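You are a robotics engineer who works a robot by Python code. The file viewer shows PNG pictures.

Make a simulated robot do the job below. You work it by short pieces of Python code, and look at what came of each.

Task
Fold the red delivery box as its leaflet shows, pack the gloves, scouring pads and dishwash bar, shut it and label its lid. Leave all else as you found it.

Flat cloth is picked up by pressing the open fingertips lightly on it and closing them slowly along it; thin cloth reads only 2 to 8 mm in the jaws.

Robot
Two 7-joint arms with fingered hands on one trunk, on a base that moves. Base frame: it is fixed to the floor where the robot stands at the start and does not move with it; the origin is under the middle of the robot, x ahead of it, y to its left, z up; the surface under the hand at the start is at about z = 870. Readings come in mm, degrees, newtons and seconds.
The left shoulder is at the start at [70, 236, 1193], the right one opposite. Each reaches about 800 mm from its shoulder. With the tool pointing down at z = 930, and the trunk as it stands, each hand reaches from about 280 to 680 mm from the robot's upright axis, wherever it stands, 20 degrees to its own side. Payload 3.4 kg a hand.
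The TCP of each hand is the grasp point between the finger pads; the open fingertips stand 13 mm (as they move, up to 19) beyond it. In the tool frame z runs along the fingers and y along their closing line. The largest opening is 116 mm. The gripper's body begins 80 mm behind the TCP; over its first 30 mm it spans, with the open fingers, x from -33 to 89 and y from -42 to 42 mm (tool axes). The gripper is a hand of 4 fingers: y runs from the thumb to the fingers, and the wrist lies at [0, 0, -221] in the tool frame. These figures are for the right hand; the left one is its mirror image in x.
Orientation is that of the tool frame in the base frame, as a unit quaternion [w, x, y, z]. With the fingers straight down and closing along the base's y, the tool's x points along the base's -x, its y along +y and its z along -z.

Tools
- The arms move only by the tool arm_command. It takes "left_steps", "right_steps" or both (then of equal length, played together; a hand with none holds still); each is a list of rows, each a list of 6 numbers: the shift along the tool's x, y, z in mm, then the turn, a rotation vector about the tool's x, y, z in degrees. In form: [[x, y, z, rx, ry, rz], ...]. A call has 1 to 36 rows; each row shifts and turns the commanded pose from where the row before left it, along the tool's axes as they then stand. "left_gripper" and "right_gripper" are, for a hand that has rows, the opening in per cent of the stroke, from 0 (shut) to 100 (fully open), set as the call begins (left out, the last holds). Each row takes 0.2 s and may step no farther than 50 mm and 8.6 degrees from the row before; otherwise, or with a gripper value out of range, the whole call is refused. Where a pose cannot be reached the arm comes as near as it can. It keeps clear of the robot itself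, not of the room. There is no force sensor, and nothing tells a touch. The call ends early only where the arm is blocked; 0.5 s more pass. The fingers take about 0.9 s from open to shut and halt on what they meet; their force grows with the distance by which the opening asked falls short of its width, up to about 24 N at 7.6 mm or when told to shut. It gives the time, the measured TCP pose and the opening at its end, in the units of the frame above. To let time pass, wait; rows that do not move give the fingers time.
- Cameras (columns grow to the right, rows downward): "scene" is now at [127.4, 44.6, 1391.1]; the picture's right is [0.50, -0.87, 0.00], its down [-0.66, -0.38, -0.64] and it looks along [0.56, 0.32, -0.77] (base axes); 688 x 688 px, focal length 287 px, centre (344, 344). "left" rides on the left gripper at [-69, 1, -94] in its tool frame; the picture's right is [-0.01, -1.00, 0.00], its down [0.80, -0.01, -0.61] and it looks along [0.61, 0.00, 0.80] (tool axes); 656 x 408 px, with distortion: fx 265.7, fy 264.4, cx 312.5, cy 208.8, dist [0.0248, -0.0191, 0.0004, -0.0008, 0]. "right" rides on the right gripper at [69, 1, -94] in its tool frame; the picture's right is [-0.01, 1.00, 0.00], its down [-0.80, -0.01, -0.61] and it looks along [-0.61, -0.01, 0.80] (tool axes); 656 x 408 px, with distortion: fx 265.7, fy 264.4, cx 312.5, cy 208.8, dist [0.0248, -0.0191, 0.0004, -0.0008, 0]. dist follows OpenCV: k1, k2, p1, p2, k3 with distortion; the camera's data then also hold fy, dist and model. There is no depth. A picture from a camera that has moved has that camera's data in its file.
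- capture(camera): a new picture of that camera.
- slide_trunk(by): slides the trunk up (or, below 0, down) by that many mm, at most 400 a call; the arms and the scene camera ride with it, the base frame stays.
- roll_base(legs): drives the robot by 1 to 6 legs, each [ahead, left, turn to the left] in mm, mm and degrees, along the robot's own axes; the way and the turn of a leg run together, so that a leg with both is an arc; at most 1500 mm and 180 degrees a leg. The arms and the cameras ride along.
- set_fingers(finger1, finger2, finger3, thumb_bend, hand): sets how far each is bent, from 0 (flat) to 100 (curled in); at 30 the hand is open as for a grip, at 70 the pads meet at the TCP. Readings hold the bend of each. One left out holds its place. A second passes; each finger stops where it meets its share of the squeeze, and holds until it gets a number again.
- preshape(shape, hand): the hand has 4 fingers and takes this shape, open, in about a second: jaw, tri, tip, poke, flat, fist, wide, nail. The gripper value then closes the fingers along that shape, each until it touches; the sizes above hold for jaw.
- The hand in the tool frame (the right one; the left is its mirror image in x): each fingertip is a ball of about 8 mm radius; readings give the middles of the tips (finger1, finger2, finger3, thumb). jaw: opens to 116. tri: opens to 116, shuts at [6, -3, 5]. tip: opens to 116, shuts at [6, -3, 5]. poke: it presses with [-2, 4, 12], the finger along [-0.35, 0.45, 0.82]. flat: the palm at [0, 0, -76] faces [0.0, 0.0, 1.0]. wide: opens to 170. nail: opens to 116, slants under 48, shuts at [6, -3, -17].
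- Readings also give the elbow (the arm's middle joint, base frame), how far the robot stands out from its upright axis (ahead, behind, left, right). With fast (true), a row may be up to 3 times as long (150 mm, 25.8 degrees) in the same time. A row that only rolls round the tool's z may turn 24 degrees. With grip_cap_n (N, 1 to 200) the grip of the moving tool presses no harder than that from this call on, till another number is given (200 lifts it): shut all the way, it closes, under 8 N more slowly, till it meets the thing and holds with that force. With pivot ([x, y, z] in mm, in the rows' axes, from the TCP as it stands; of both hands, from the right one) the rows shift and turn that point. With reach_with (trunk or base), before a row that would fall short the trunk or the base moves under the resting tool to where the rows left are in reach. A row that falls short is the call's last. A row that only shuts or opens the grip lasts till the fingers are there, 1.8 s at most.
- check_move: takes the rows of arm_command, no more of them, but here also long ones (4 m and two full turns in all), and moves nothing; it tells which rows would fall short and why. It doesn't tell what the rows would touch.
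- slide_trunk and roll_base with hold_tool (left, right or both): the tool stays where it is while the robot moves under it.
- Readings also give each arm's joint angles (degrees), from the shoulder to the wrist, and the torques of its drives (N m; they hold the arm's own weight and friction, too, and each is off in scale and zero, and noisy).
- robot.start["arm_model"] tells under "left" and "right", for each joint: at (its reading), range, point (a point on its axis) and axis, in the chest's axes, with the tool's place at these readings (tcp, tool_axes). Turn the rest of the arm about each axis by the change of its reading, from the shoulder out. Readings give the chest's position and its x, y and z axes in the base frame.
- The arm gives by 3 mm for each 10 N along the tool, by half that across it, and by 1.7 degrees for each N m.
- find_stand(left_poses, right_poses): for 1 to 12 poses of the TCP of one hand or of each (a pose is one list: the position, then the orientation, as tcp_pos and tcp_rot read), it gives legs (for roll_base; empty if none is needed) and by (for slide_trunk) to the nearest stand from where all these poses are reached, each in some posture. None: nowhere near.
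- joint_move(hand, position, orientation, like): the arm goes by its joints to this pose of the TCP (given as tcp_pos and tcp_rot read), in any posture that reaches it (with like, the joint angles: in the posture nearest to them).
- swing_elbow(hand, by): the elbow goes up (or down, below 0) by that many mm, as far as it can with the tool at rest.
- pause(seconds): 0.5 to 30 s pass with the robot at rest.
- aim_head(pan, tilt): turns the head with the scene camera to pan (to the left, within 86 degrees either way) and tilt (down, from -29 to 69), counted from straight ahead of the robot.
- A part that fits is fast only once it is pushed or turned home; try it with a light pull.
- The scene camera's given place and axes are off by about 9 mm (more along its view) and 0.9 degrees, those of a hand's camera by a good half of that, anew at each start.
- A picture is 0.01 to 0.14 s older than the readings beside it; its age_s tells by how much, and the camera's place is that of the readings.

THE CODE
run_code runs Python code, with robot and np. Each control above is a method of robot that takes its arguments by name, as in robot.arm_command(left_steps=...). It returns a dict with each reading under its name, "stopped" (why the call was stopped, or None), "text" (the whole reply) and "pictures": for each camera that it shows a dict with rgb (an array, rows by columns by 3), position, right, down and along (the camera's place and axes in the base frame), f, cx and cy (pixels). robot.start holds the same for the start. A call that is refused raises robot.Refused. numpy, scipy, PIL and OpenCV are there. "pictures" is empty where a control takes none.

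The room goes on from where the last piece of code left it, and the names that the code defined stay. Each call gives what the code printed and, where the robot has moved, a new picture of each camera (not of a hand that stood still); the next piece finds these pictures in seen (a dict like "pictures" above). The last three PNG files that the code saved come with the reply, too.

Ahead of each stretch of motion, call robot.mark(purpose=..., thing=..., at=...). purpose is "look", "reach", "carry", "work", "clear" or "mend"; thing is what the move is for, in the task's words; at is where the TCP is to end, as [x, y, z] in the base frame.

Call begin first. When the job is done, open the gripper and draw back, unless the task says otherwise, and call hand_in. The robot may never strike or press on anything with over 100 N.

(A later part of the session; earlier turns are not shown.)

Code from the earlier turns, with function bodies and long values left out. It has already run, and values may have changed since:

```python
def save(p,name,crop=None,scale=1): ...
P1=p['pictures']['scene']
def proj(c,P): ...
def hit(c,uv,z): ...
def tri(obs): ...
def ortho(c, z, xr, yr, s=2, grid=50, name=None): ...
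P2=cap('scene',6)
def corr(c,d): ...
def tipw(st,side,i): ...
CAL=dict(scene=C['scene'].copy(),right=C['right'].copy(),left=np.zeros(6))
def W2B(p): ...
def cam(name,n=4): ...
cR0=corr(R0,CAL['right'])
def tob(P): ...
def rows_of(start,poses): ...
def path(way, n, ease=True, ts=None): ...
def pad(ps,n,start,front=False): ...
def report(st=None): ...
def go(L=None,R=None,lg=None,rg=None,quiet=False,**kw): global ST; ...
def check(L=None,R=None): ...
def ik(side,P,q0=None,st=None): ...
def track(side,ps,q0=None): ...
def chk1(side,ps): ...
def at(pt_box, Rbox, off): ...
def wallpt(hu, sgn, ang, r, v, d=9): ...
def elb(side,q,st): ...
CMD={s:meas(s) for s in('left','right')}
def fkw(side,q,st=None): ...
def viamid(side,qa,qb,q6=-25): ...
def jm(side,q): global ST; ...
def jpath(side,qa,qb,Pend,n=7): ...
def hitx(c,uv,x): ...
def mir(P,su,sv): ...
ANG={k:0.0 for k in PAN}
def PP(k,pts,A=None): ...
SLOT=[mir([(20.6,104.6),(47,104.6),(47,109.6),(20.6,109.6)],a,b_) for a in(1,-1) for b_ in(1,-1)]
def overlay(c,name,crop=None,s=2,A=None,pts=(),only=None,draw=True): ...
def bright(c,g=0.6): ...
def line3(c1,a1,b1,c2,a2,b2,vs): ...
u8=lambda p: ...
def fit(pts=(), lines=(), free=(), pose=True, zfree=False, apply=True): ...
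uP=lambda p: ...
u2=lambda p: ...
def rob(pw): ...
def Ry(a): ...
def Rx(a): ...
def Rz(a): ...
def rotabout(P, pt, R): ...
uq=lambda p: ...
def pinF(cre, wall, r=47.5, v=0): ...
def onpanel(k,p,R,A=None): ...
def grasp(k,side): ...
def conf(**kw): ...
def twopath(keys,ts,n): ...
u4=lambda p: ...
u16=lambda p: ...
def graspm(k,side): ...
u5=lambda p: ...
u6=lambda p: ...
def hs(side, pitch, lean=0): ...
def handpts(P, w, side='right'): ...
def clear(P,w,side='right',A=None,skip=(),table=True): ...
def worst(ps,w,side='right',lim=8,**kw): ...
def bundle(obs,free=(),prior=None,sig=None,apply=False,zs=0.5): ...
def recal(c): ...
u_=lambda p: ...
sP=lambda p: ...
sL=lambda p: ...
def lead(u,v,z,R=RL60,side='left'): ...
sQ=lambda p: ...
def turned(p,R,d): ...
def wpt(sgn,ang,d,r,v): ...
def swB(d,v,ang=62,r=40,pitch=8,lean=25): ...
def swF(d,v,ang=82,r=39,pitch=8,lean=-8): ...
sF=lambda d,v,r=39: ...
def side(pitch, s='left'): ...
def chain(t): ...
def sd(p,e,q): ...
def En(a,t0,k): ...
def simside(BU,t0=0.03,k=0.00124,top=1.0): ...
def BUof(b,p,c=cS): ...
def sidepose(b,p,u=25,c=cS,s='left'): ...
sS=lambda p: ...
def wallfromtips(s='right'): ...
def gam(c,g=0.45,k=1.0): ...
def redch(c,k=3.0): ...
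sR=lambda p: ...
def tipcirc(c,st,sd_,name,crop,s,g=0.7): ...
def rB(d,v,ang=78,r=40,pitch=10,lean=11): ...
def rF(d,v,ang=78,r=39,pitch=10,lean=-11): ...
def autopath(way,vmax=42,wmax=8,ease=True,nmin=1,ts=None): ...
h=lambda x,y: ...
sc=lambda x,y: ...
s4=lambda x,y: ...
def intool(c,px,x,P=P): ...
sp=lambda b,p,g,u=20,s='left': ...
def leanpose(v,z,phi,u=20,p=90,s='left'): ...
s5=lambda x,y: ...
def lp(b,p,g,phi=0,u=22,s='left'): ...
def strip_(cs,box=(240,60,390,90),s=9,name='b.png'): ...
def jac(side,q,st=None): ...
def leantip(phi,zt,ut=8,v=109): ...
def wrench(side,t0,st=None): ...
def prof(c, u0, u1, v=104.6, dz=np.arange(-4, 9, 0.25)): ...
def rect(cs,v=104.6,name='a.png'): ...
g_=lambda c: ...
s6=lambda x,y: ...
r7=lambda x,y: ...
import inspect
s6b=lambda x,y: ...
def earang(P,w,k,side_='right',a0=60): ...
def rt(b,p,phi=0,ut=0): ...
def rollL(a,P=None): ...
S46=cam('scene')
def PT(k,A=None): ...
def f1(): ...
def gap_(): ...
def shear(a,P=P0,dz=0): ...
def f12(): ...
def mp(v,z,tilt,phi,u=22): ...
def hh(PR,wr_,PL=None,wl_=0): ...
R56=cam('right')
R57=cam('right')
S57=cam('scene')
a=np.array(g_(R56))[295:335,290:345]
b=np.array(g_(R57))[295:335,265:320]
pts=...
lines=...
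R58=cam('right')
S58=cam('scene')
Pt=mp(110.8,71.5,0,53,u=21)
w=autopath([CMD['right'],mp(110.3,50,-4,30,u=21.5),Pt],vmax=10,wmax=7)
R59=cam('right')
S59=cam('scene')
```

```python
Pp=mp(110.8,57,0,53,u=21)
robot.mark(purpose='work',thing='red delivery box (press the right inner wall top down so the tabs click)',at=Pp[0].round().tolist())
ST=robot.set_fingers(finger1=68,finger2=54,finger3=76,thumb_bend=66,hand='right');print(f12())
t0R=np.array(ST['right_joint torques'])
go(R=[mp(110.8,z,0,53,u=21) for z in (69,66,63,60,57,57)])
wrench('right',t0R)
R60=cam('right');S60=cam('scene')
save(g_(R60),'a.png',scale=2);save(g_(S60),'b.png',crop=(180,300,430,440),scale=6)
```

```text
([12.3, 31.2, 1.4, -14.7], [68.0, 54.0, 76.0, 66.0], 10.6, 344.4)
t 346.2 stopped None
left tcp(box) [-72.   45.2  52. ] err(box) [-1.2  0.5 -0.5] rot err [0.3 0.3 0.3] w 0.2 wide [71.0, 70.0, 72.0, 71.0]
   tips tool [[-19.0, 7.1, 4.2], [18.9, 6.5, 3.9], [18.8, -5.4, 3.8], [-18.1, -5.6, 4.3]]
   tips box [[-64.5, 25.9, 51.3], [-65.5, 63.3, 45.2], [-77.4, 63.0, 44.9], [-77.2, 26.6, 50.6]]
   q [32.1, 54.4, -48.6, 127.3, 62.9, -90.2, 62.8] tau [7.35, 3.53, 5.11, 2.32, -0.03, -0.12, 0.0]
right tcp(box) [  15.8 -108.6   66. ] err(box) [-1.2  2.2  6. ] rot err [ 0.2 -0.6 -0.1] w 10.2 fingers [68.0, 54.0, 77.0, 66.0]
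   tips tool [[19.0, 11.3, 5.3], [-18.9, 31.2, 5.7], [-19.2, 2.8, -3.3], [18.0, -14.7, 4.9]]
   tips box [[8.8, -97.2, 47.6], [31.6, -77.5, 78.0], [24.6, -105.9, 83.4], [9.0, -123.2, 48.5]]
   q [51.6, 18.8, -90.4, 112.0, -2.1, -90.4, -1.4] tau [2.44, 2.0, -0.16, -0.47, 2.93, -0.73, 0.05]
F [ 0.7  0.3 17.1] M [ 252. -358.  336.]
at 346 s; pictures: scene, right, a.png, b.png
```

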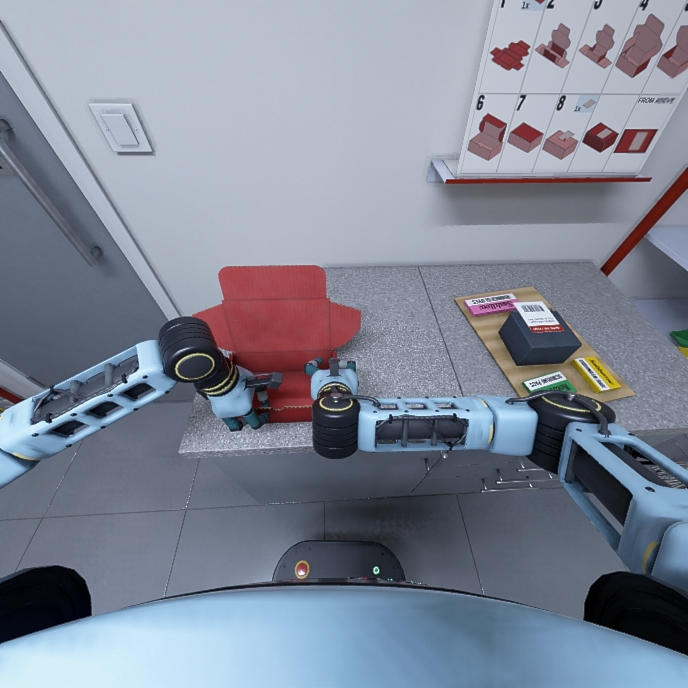

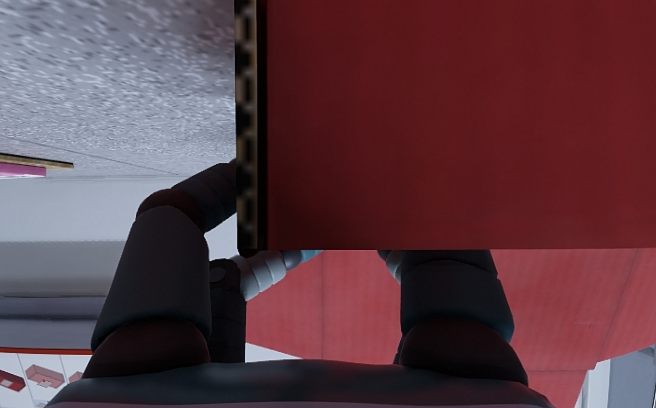

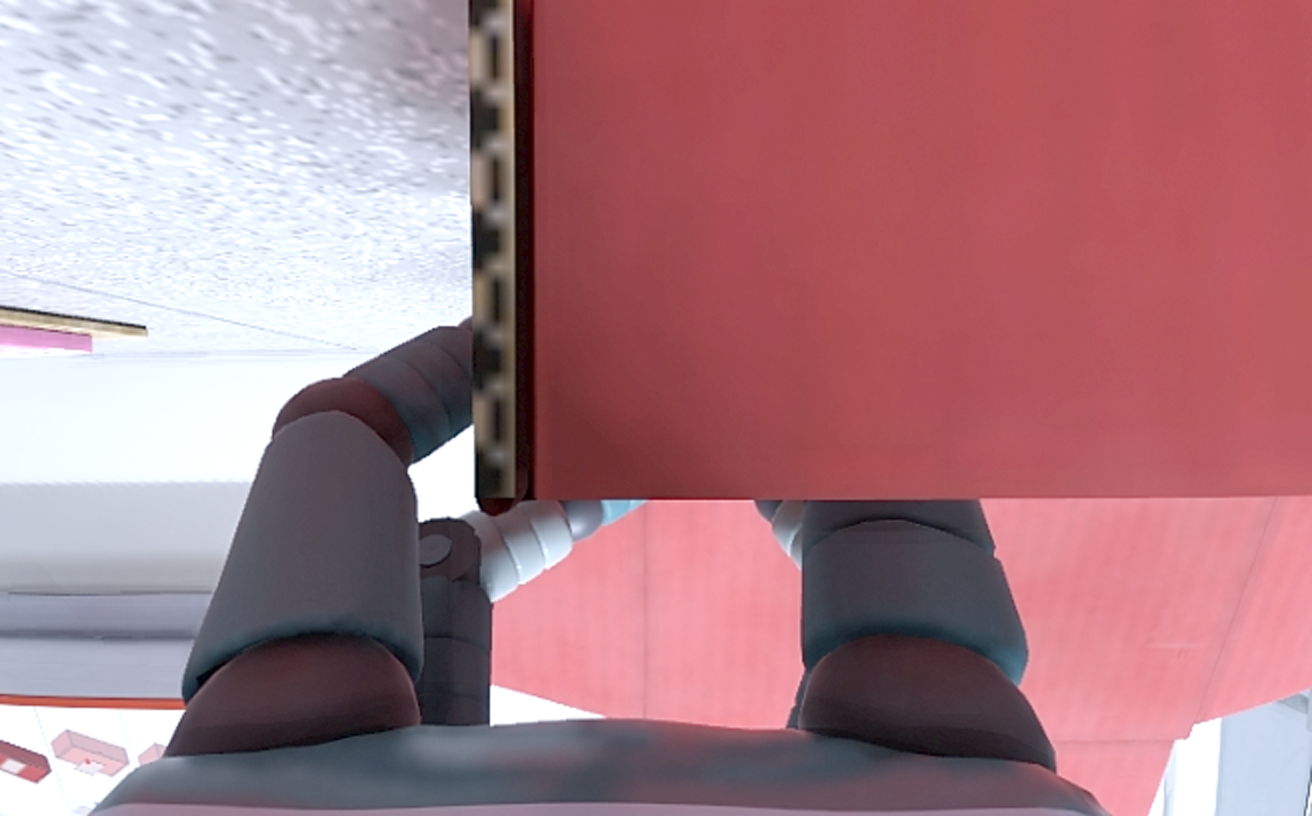

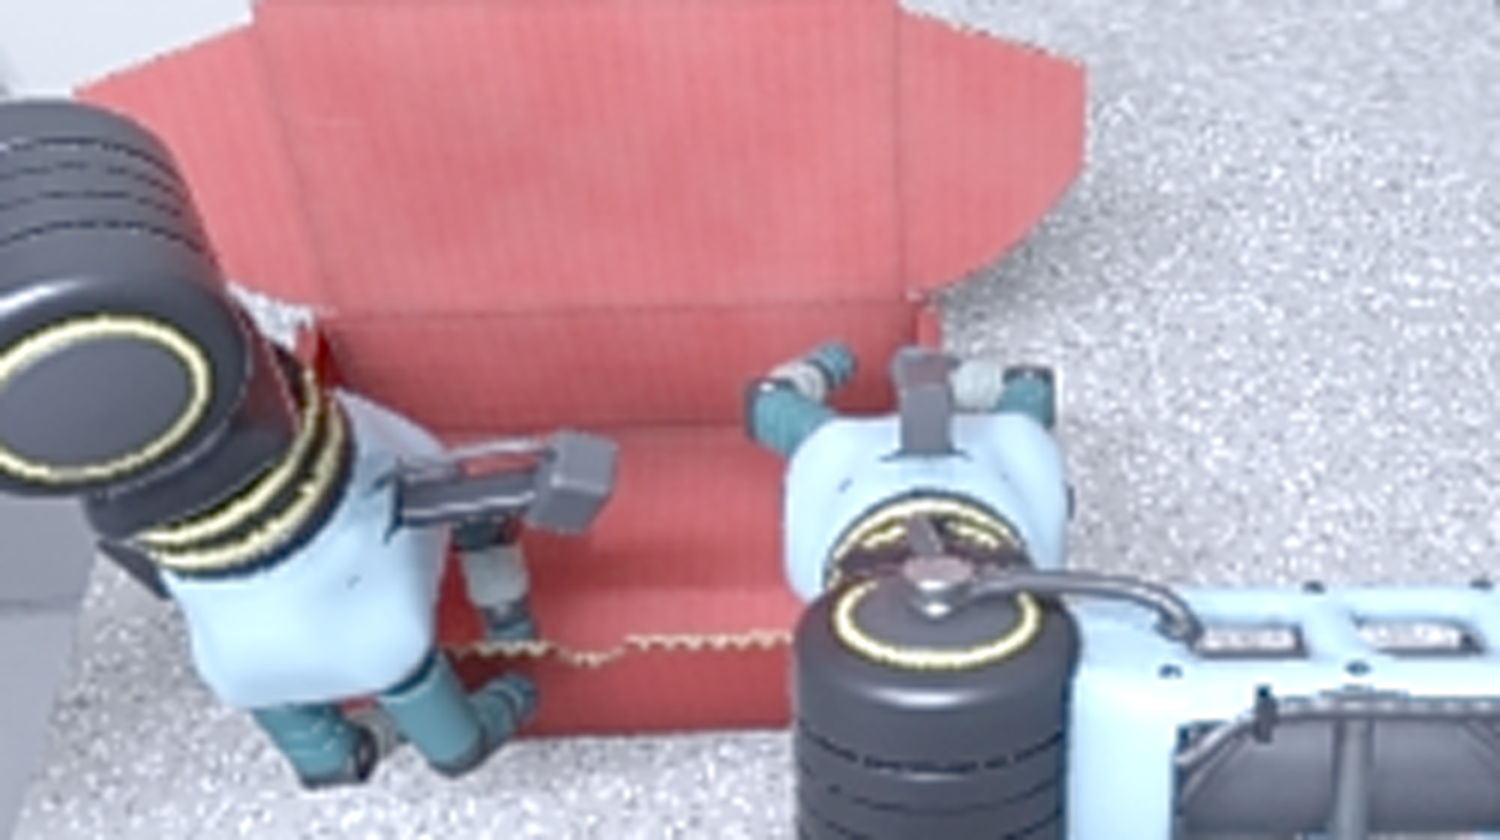

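```python
go(R=[mp(111.3,z,0,53,u=21.5) for z in (54.5,52)],quiet=True);wrench('right',t0R);print(W2B(tipw(ST,'right',2)))
ST=robot.set_fingers(finger1=59,thumb_bend=60,hand='right');print(f12());wrench('right',t0R);print(W2B(tipw(ST,'right',2)))
Pt2=mp(110.8,71.5,0,53,u=21)
robot.mark(purpose='clear',thing='red delivery box (right side wall)',at=Pt2[0].round().tolist())
go(R=[mp(110.8,z,0,53,u=21) for z in (58,66,71.5)])
R61=cam('right');S61=cam('scene')
save(g_(R61),'a.png',crop=(180,140,420,260),scale=6);save(g_(S61),'b.png',crop=(180,300,430,440),scale=6)
```

```text
F [ 3.8  0.6 26.6] M [-220. -112. -475.]
[  25.4 -104.5   82.9]
([23.1, 31.2, 5.3, -23.3], [59.0, 54.0, 79.0, 60.0], 30.9, 348.7)
F [ 5.2  2.  23.9] M [-186. -249. -259.]
[  26.  -102.9   82.9]
t 350.0 stopped None
left tcp(box) [-70.   44.1  52.5] err(box) [ 0.7 -0.7 -0. ] rot err [0.3 0.3 0.3] w 0.2 wide [71.0, 70.0, 72.0, 71.0]
   tips tool [[-19.0, 7.1, 4.2], [18.9, 6.5, 3.9], [18.8, -5.4, 3.8], [-18.1, -5.6, 4.3]]
   tips box [[-62.6, 24.7, 51.8], [-63.6, 62.1, 45.7], [-75.5, 61.9, 45.4], [-75.3, 25.4, 51.1]]
   q [32.1, 54.6, -48.5, 127.6, 63.0, -90.3, 62.9] tau [6.66, 3.41, 4.94, 2.63, 0.08, 0.23, -0.01]
right tcp(box) [  17.9 -109.2   75. ] err(box) [0.9 1.6 0.5] rot err [-0.   0.3 -0.2] w 31.0 fingers [59.0, 54.0, 75.0, 60.0]
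   tips tool [[18.5, 23.1, 4.7], [-18.9, 31.2, 5.7], [-18.6, 0.1, -1.0], [17.8, -23.3, 5.3]]
   tips box [[10.6, -86.1, 57.4], [34.0, -78.1, 86.6], [28.4, -109.1, 90.4], [11.3, -132.5, 57.6]]
   q [52.1, 18.8, -89.1, 113.1, -0.5, -91.8, -2.7] tau [9.43, -1.59, 5.75, 3.12, -0.7, -0.13, 0.08]
at 350 s; pictures: scene, right, a.png, b.png
```

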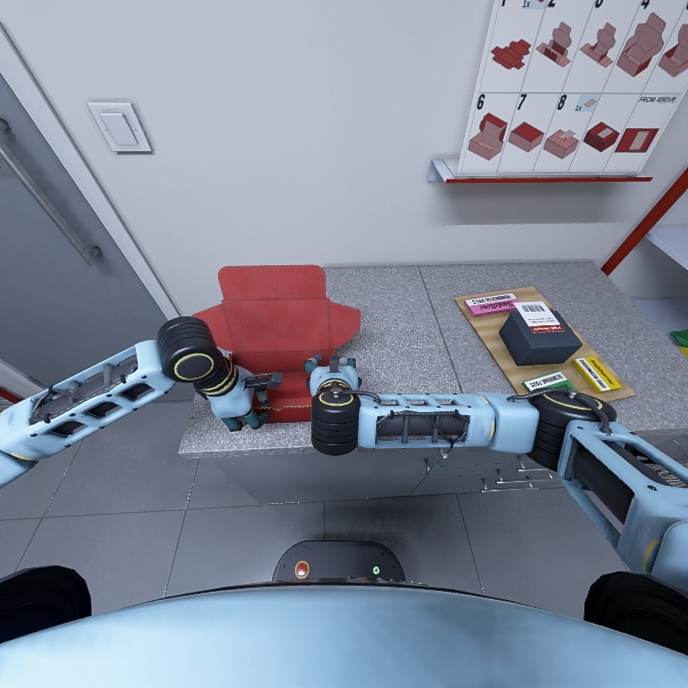

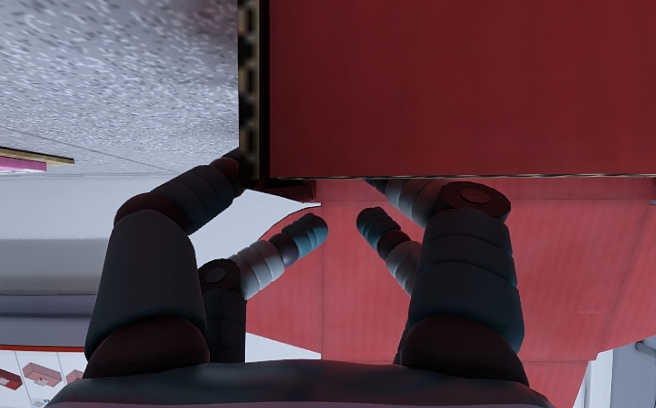

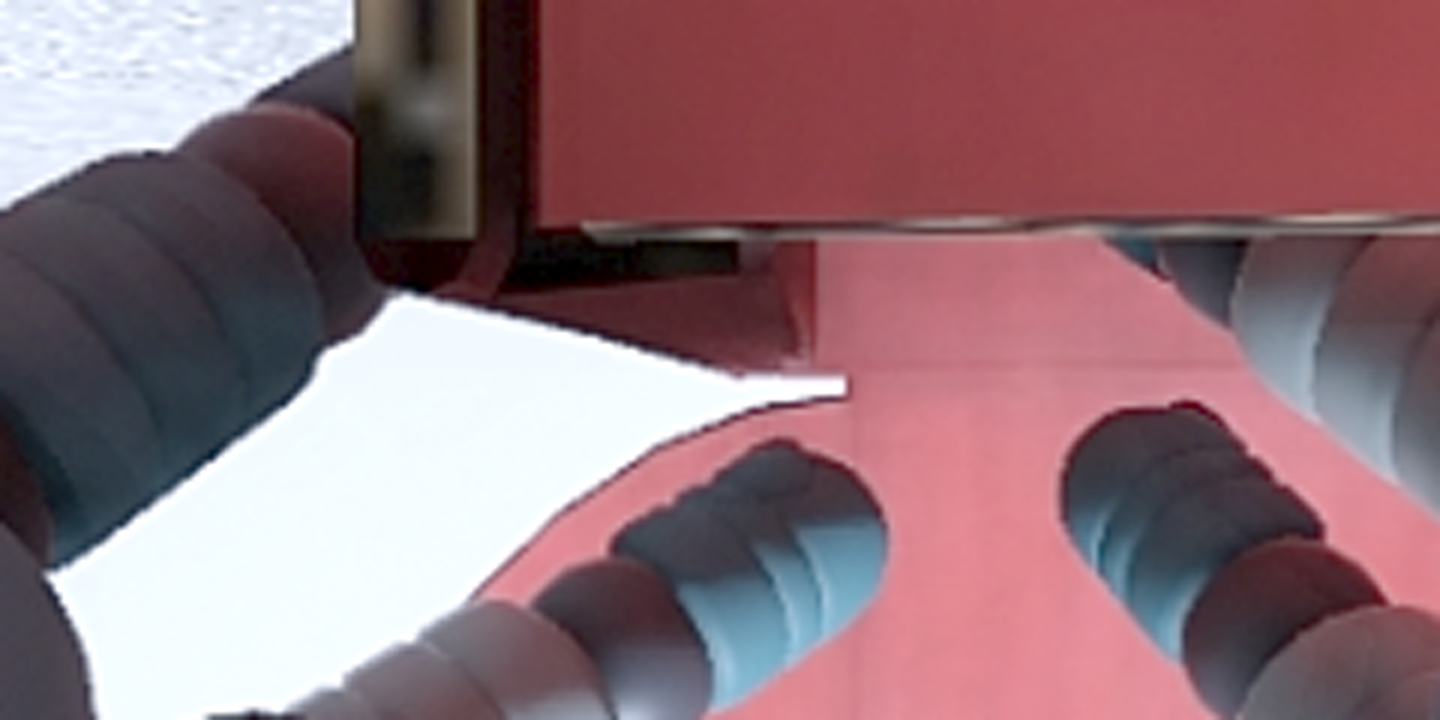

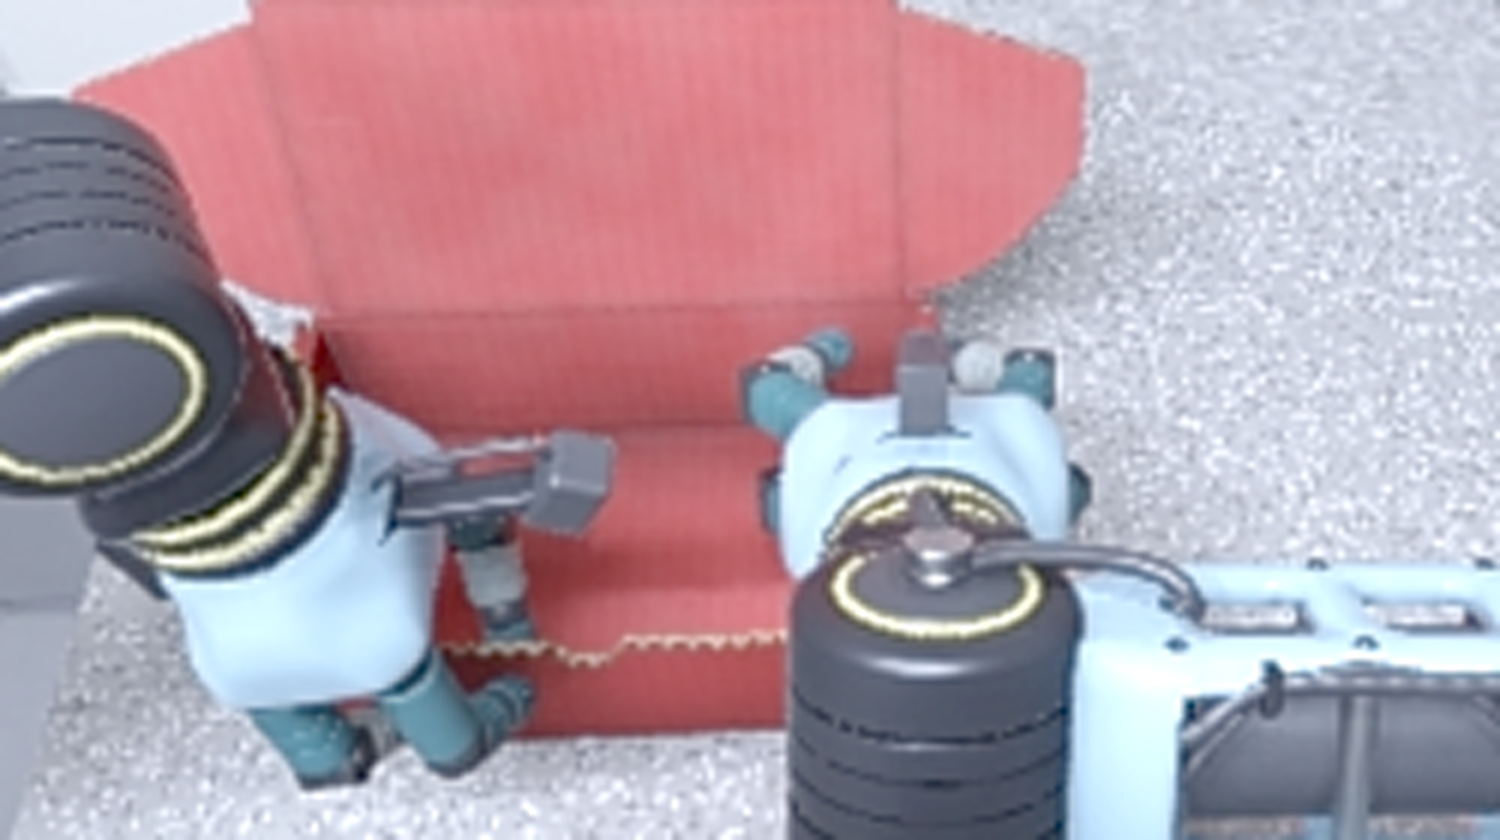

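```python
ANG.update(outR=89,stripR=92,inR=88,front=88)
pics={k:v for k,v in globals().items() if isinstance(v,dict) and 'rgb' in v and 'position' in v and not k.startswith('_')}
D=np.array([575,-150,940.])
for k,v in pics.items():
    try:
        d=D-np.array(v['position']);z=d@np.array(v['along'])
        if z<=0: continue
        uv=proj(v,D);H,W=np.array(v['rgb']).shape[:2]
        if 0<uv[0]<W and 0<uv[1]<H and (k[0]!='S' or np.linalg.norm(d)<720): print(k,np.round(v['position']),round(np.linalg.norm(d)),uv.round())
    except Exception as e: pass
save(S61,'a.png',crop=(440,275,650,425),scale=6)
```

```text
P1 [ 152.  -37. 1457.] 678 [315. 567.]
P2 [ 144.   12. 1400.] 651 [440. 364.]
P3 [ 235.  421. 1388.] 801 [557. 303.]
cP3 [ 232.  420. 1396.] 806 [551. 309.]
cR0 [ 402.   53. 1162.] 347 [125. 213.]
P4 [ 231.  418. 1467.] 848 [534. 330.]
P8 [ 231.  417. 1467.] 847 [534. 329.]
cP [ 231.  418. 1467.] 848 [534. 330.]
P9 [ 231.  416. 1467.] 846 [534. 329.]
P10 [ 231.  416. 1465.] 845 [534. 329.]
P11 [ 228.  416. 1466.] 847 [533. 329.]
P13 [ 229.  417. 1467.] 848 [533. 329.]
P14 [ 224.  417. 1466.] 850 [532. 328.]
P16 [ 228.  417. 1466.] 848 [533. 329.]
L17 [761. 654. 963.] 825 [369. 104.]
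P17 [ 232.  418. 1467.] 847 [534. 330.]
P18 [ 232.  418. 1466.] 846 [535. 329.]
P20 [ 232.  418. 1465.] 846 [534. 329.]
P21 [ 230.  418. 1466.] 847 [534. 329.]
L22 [ 495.  518. 1028.] 679 [358.  58.]
P22 [ 229.  418. 1466.] 848 [534. 329.]
L23 [ 499.  518. 1028.] 678 [356.  58.]
P23 [ 229.  418. 1466.] 848 [534. 329.]
P24 [ 231.  418. 1466.] 847 [534. 329.]
P25 [ 231.  418. 1466.] 847 [534. 329.]
P26 [ 232.  419. 1466.] 847 [535. 329.]
P27 [ 232.  418. 1467.] 847 [534. 330.]
P28 [ 232.  419. 1466.] 847 [535. 329.]
P29 [ 230.  420. 1466.] 849 [535. 329.]
P30 [ 230.  420. 1466.] 848 [535. 329.]
P31 [ 231.  418. 1466.] 847 [535. 328.]
P32 [ 230.  418. 1466.] 848 [535. 328.]
P33 [ 230.  419. 1466.] 848 [535. 328.]
P34 [ 231.  418. 1466.] 847 [535. 329.]
P35 [ 232.  419. 1466.] 847 [535. 329.]
P37 [ 229.  419. 1466.] 849 [534. 328.]
P38 [ 229.  419. 1466.] 849 [535. 328.]
P39 [ 232.  420. 1466.] 848 [535. 329.]
P40 [ 233.  419. 1376.] 794 [557. 302.]
P41 [ 232.  419. 1376.] 795 [557. 302.]
P42 [ 232.  420. 1376.] 795 [558. 302.]
P43 [ 232.  419. 1376.] 795 [558. 302.]
P44 [ 231.  418. 1375.] 794 [558. 301.]
P45 [ 230.  419. 1375.] 795 [558. 301.]
P46 [ 230.  420. 1375.] 796 [558. 301.]
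P47 [ 230.  420. 1375.] 796 [558. 301.]
P48 [ 231.  419. 1375.] 795 [558. 301.]
P49 [ 231.  418. 1375.] 794 [558. 301.]
P50 [ 232.  418. 1376.] 794 [558. 301.]
P51 [ 232.  418. 1376.] 794 [558. 301.]
P52 [ 231.  418. 1376.] 794 [557. 301.]
P53 [ 233.  418. 1376.] 794 [558. 302.]
P54 [ 233.  418. 1376.] 794 [558. 301.]
P56 [ 233.  418. 1376.] 794 [558. 301.]
L2 [ 536.  653. 1012.] 807 [32. 92.]
at 350 s; pictures: a.png
```

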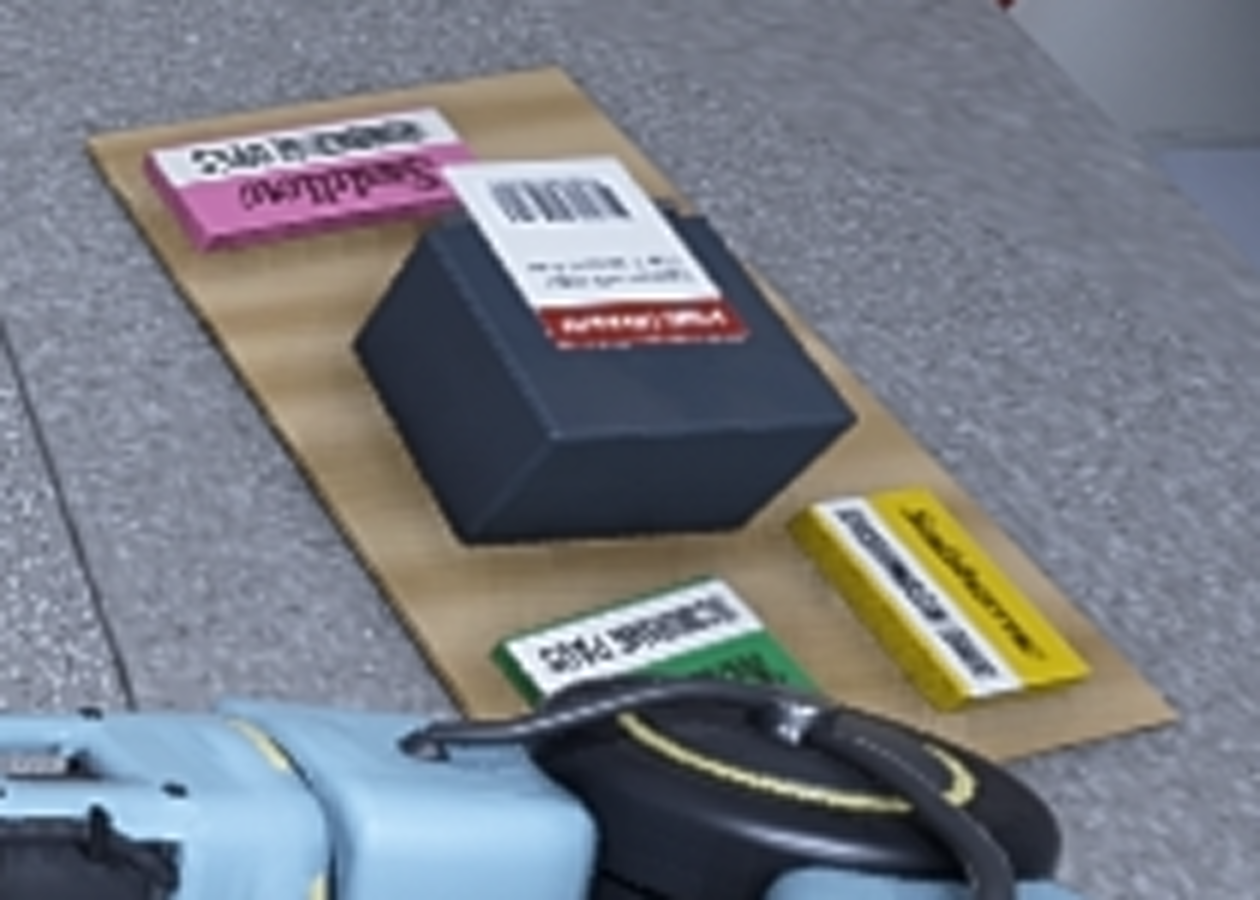

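```python
save(cR0,'a.png',crop=(0,80,300,360),scale=4)
save(P2,'b.png',crop=(380,280,580,480),scale=6)
save(P1,'c.png',crop=(230,480,430,688),scale=5)
print([k for k in P1.keys()],[k for k in cR0.keys()],P1.get('name'),P2.get('name'))
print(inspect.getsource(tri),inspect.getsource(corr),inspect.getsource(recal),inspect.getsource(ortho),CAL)
```

```text
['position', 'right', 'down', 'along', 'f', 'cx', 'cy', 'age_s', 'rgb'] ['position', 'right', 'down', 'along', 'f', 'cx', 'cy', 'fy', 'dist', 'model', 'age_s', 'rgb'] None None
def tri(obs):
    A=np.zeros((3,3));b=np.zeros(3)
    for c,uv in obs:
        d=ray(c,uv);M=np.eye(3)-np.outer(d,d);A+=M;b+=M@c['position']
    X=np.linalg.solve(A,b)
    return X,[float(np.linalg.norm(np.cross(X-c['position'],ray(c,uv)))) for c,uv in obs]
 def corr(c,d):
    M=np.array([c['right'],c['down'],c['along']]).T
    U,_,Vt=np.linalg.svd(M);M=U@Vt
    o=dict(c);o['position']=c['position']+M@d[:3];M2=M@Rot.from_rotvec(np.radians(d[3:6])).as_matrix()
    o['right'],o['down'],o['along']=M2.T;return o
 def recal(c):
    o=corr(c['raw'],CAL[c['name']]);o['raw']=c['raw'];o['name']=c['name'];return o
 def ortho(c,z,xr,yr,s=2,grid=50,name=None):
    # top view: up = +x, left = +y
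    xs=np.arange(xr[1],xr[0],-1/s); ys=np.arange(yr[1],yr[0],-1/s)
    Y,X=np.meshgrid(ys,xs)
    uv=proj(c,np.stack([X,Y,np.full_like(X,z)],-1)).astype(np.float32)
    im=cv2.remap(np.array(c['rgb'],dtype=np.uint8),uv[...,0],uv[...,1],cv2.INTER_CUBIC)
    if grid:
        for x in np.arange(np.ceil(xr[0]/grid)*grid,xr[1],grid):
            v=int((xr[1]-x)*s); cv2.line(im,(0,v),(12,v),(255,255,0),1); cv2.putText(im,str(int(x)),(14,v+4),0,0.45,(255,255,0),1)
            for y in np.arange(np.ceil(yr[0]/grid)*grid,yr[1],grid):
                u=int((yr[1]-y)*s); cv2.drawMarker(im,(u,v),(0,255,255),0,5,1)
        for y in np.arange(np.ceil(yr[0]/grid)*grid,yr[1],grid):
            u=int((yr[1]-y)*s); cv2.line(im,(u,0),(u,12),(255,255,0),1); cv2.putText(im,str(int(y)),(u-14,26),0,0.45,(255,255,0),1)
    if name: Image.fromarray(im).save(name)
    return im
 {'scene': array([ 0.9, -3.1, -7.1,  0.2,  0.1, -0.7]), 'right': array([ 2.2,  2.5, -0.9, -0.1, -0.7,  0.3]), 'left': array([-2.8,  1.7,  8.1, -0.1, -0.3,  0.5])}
at 350 s; pictures: a.png, b.png, c.png
```

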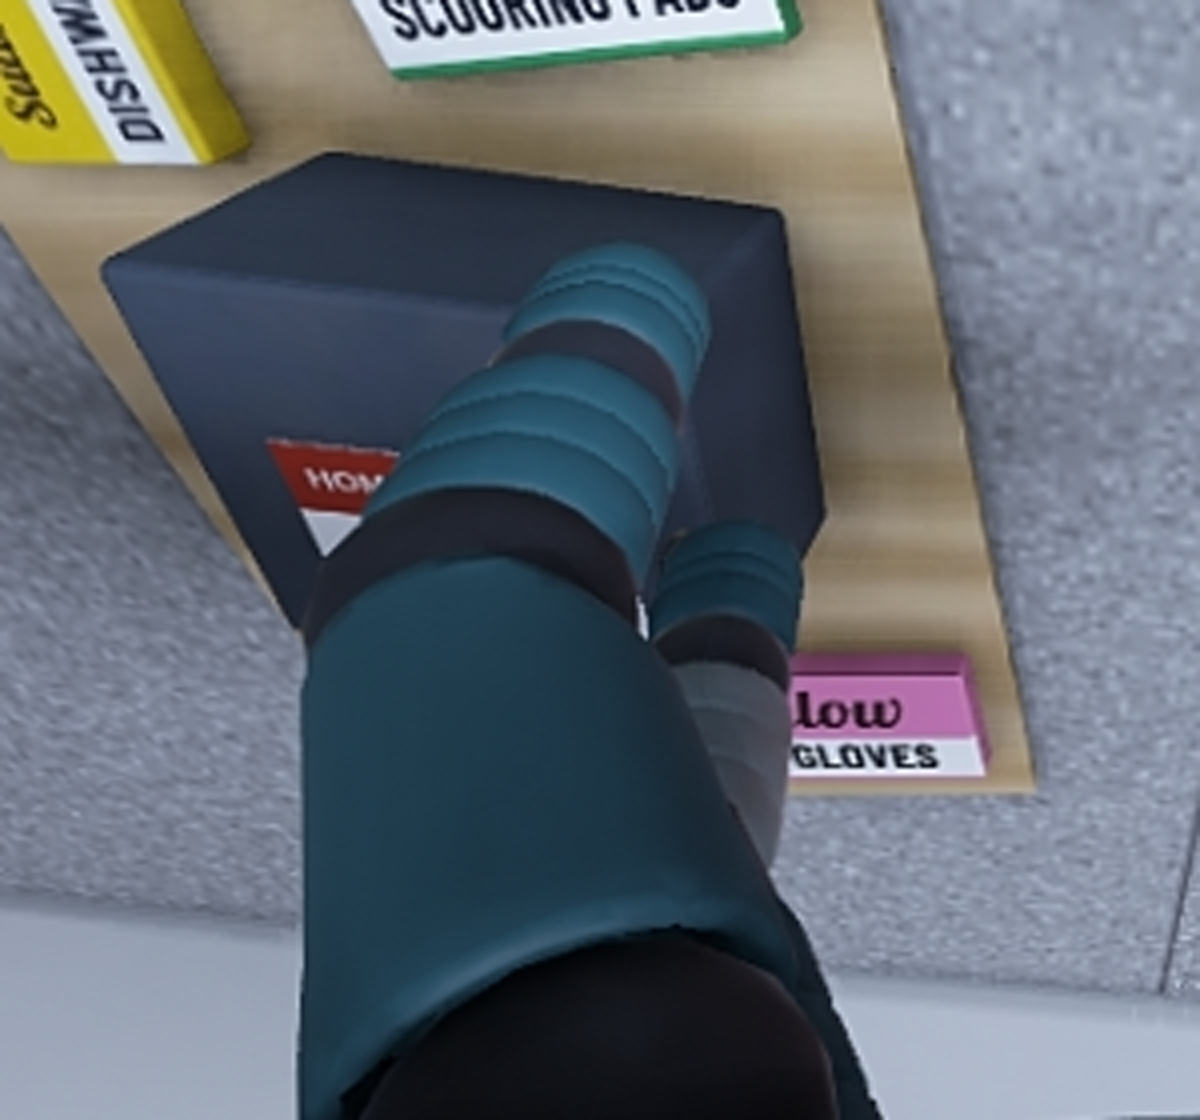

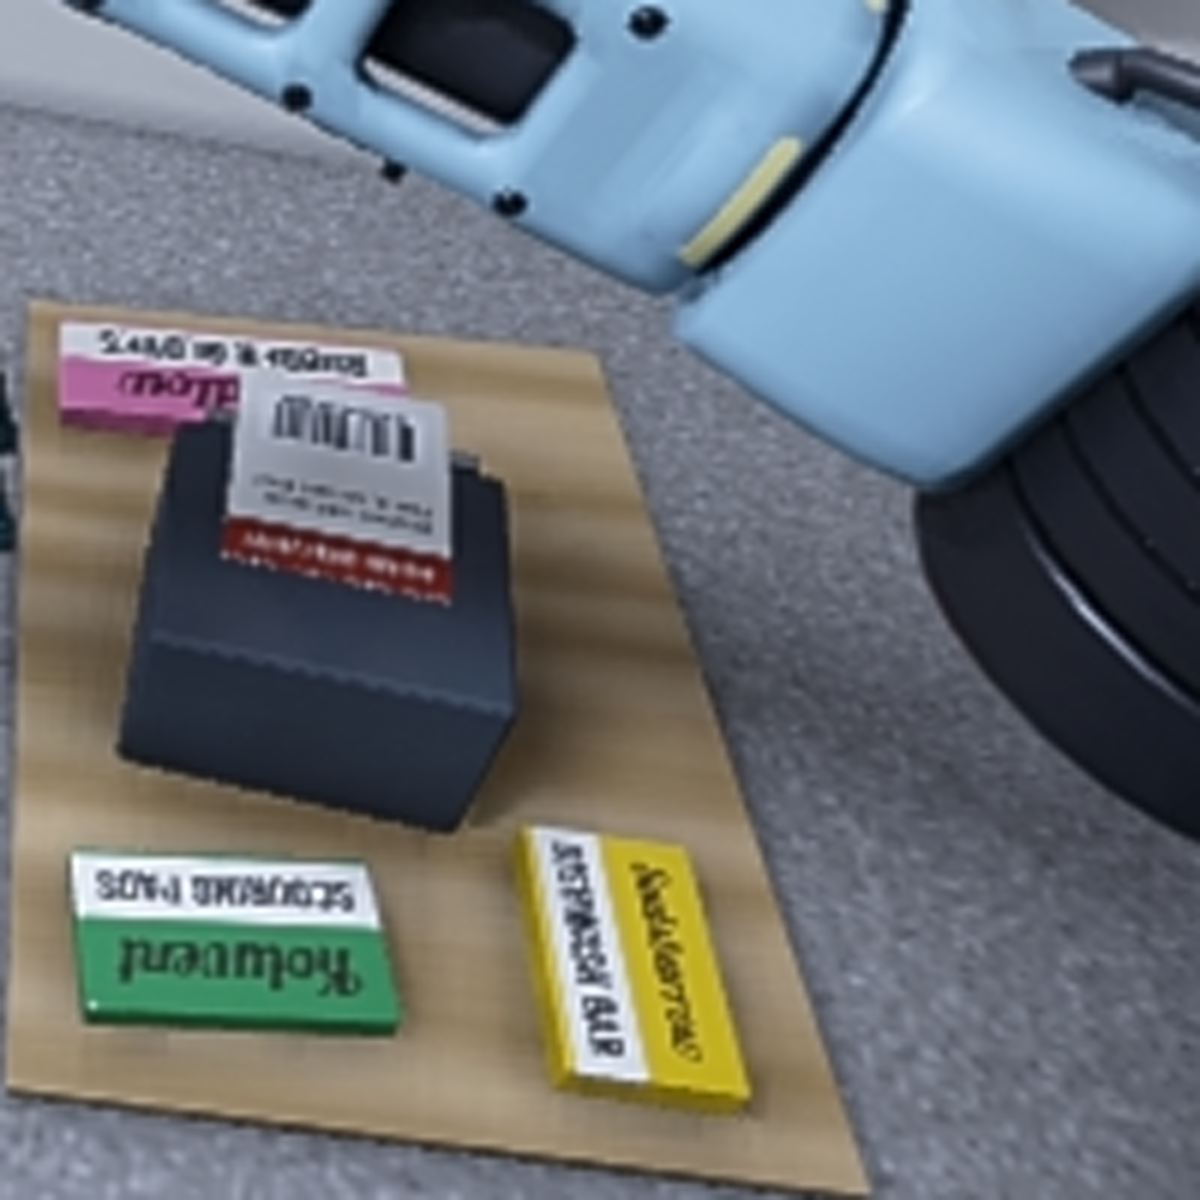

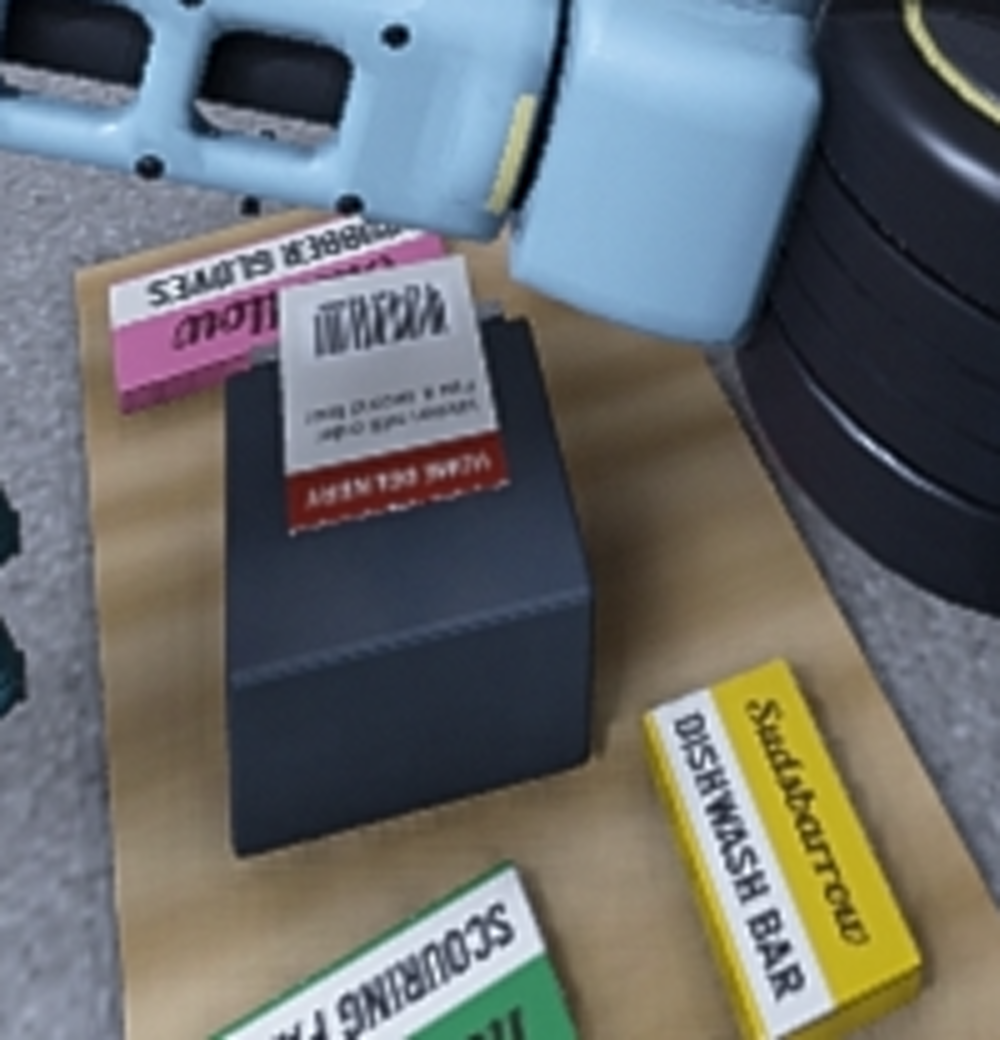

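```python
def cv(x0,y0,s): return lambda x,y:np.array([x0+(x+0.5)/s-0.5,y0+(y+0.5)/s-0.5])
cA,cB,cC,cD=S61,corr(P2,CAL['scene']),corr(P1,CAL['scene']),cR0
fA,fB,fC,fD=cv(440,275,6),cv(380,280,6),cv(230,480,5),cv(0,80,4)
OB={'lab_fl':dict(A=(441,166),B=(243,372),C=(281,291)),'lab_fr':dict(A=(615,157),B=(445,402),C=(461,255)),'lab_nl':dict(A=(557,349),B=(221,556),C=(291,534)),'lab_nr':dict(A=(750,337),B=(451,601),C=(510,487),D=(266,438)),
'dis_nl':dict(A=(553,438),B=(155,637),C=(236,684)),'dis_nr':dict(A=(857,418),B=(516,712),C=(590,590),D=(103,266)),'dis_fl':dict(A=(428,234),B=(180,422),C=(227,378)),'dis_fr':dict(A=(705,215),B=(505,480),C=(528,318)),
'dis_bnl':dict(A=(465,546),B=(117,752),C=(238,858),D=(778,210)),
'gl_fl':dict(A=(150,152),B=(60,321),C=(110,288),D=(986,776)),'gl_fr':dict(A=(435,108),B=(400,350)),'gl_nl':dict(A=(208,236),B=(60,410),C=(118,388),D=(972,674)),'gl_bnl':dict(A=(203,250),B=(63,427),C=(123,412),D=(967,654)),
'pad_fl':dict(A=(505,640),B=(69,849),D=(785,30)),'pad_fr':dict(A=(718,577),B=(366,860),C=(512,865),D=(393,72)),
'bar_fl':dict(A=(812,504),B=(527,826),C=(648,714),D=(196,165)),'bar_fr':dict(A=(925,487),B=(686,846),C=(781,659)),'bar_nl':dict(A=(967,700),B=(565,1072)),'bar_nr':dict(A=(1090,672),B=(750,1098),C=(921,965)),
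'board_fl':dict(A=(90,140),B=(27,300),C=(76,272),D=(1035,792)),'board_fr':dict(A=(555,67),B=(592,350)),'board_nr':dict(A=(1180,718),B=(868,1192))}
CC=dict(A=(cA,fA),B=(cB,fB),C=(cC,fC),D=(cD,fD));X={}
for k,o in OB.items():
    X[k],r=tri([(CC[c][0],CC[c][1](*p)) for c,p in o.items()]);print(k,X[k].round(1),W2B(X[k]).round(1),np.round(r,1))
for k,p in (('pad_nl',(83,1010)),('pad_nr',(398,1022))):
    X[k]=hit(cB,fB(*p),(X['pad_fl'][2]+X['pad_fr'][2])/2);print(k,X[k].round(1),W2B(X[k]).round(1))
```

```text
lab_fl [ 645.7 -116.5  948.8] [ 186.9 -560.3   78.6] [0.1 0.7 0.8]
lab_fr [ 634.3 -190.4  950.8] [ 189.  -635.1   80.6] [1.2 0.8 0.7]
lab_nl [ 546.9 -101.1  950.1] [  87.  -562.9   79.9] [1.  0.3 0.7]
lab_nr [ 534.  -176.5  953.2] [  87.9 -639.4   83. ] [2.2 0.1 0.6 2.7]
dis_nl [511.5 -77.  945.9] [  47.9 -545.6   75.7] [0.7 0.7 0.3]
dis_nr [ 492.5 -190.5  950.9] [  49.5 -660.7   80.7] [2.1 0.8 0.8 2.2]
dis_fl [613.8 -90.1 948.6] [ 150.9 -540.    78.4] [1.7 0.5 1.6]
dis_fr [ 597.7 -207.   948.7] [ 156.  -657.9   78.5] [1.  0.5 0.6]
dis_bnl [508.1 -75.1 881.9] [  44.2 -544.2   11.7] [2.3 1.5 1.  3.6]
gl_fl [734.1 -54.  890. ] [ 262.7 -483.    19.8] [2.1 1.4 0.8 4.1]
gl_fr [ 734.  -204.1  887.5] [ 289.6 -630.6   17.3] [0.8 0.8]
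gl_nl [679.7 -53.1 888.8] [ 209.  -491.8   18.6] [1.4 2.1 2.5 1.6]
gl_bnl [679.3 -55.5 878.5] [ 209.  -494.2    8.3] [1.4 1.7 1.9 3.1]
pad_fl [462.2 -57.2 890. ] [  -4.2 -534.9   19.8] [1.8 1.7 3.4]
pad_fr [ 469.4 -155.2  890.2] [  20.5 -630.    20. ] [2.2 0.5 1.2 3. ]
bar_fl [ 488.6 -211.2  894.7] [  49.4 -681.6   24.5] [2.5 1.3 1.  4.5]
bar_fr [ 487.6 -263.5  890.7] [  57.9 -733.3   20.5] [1.  1.1 0.8]
bar_nl [ 402.3 -207.1  889.3] [ -36.2 -693.2   19.1] [0.6 0.6]
bar_nr [ 401.7 -261.9  888.5] [ -27.  -747.2   18.3] [0.1 0.6 0.5]
board_fl [760.  -40.2 878. ] [ 285.7 -464.7    7.8] [2.7 1.3 1.3 4. ]
board_fr [ 761.3 -298.1  873.2] [ 333.3 -718.2    3. ] [1. 1.]
board_nr [ 382.6 -297.2  874.1] [ -39.4 -785.3    3.9] [0.6 0.6]
pad_nl [405.1 -59.5 890.1] [ -59.9 -547.5   19.9]
pad_nr [ 412.9 -158.1  890.1] [ -34.6 -643.    19.9]
at 350 s; pictures: none, as the robot has not moved
```

```python
save(g_(S46),'a.png',crop=(380,150,688,620),scale=3)
save(g_(cC),'b.png',scale=2)
for p in [(595,262),(640,315),(685,368),(620,431),(470,441),(185,456),(330,266)]:
    print(p,W2B(hit(S46,np.array(p,float),868)).round())
for p in [(240,503),(480,492)]: print('floor',p,W2B(hit(S46,np.array(p,float),0)).round(),W2B(hit(S46,np.array(p,float),100)).round())
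print('axis',W2B([102.5,449.9,0]).round(), robot.start['text'][-900:])
am=robot.start['arm_model']['right'];print(am)
```

```text
(595, 262) [ 446. -989.   -2.]
(640, 315) [ 203. -972.   -2.]
(685, 368) [  26. -960.   -2.]
(620, 431) [-119. -699.   -2.]
(470, 441) [-125. -379.   -2.]
(185, 456) [-129.  187.   -2.]
(330, 266) [ 457. -106.   -2.]
floor (240, 503) [ -65.  329. -870.] [ -83.  299. -770.]
floor (480, 492) [ -72. -757. -870.] [ -89. -712. -770.]
axis [-449. -101. -870.] , 5.7], [19.6, -65.9, 4.8], [-19.5, -65.7, 4.9]]
left_joint angles: [30.6, 106.4, -10.9, 129.8, -65.9, 96.2, -54.8]
left_joint torques: [3.77, 6.78, 5.09, -2.38, 0.05, -0.03, -0.02]
left_elbow: [56.5, 499.9, 1269.7]
right_tcp_pos: [471.7, 52.6, 1063.5]
right_tcp_rot: [0.0, 0.0, 1.0, -0.001]
right_width: 116.0
right_shape: jaw
right_bend: [30.0, 30.0, 30.0, 30.0]
right_fingertips: [[18.8, 66.0, 5.1], [-18.7, 65.1, 5.3], [-19.4, -66.2, 5.3], [19.1, -65.8, 4.9]]
right_joint angles: [93.0, 2.0, -76.4, 72.2, -91.4, 103.9, 160.5]
right_joint torques: [13.17, 1.03, 6.25, 0.06, 0.04, -0.17, 0.06]
right_elbow: [344.1, -219.0, 1211.9]
trunk travel left (down, up): [-700.0, 240.0]
robot x, y, heading: [-2.3, -2.4, 0.0]
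stands out: [517.0, 263.0, 576.0, 293.0]
chest position: [3.2, 1.1, 1192.2]
chest axes: [[1.0, 0.0, -0.0023], [0.0, 1.0, -0.0016], [0.0023, 0.0016, 1.0]]
head pan, tilt: [29.7, 49.8]
{'at': [92.95, 1.96, -76.38, 72.24, -91.44, 103.89, 160.47], 'range': [[-66.0, 170.0], [-23.0, 147.0], [-147.0, 147.0], [2.0, 144.0], [-164.0, 164.0], [-115.0, 115.0], [-172.0, 172.0]], 'point': [[67.3, -171.1, 0.0], [67.3, -238.0, -0.1], [149.2, -240.8, 4.3], [340.8, -219.5, 21.4], [399.3, -140.2, 44.4], [466.2, 48.5, 94.6], [466.4, 48.6, 39.6]], 'axis': [[0.0, -1.0, -0.0016], [0.0538, 0.0016, -0.9986], [0.998, -0.0343, 0.0537], [-0.0603, -0.2368, 0.9697], [0.3239, 0.9142, 0.2434], [-0.9423, 0.3346, -0.0028], [0.0038, 0.0023, -1.0]], 'slides': [False, False, False, False, False, False, False], 'tcp': [467.0, 49.0, -126.8], 'tool_axes': [[-1.0, 0.0004, -0.0038], [0.0004, 1.0, 0.0023], [0.0038, 0.0023, -1.0]]}
at 350 s; pictures: a.png, b.png
```

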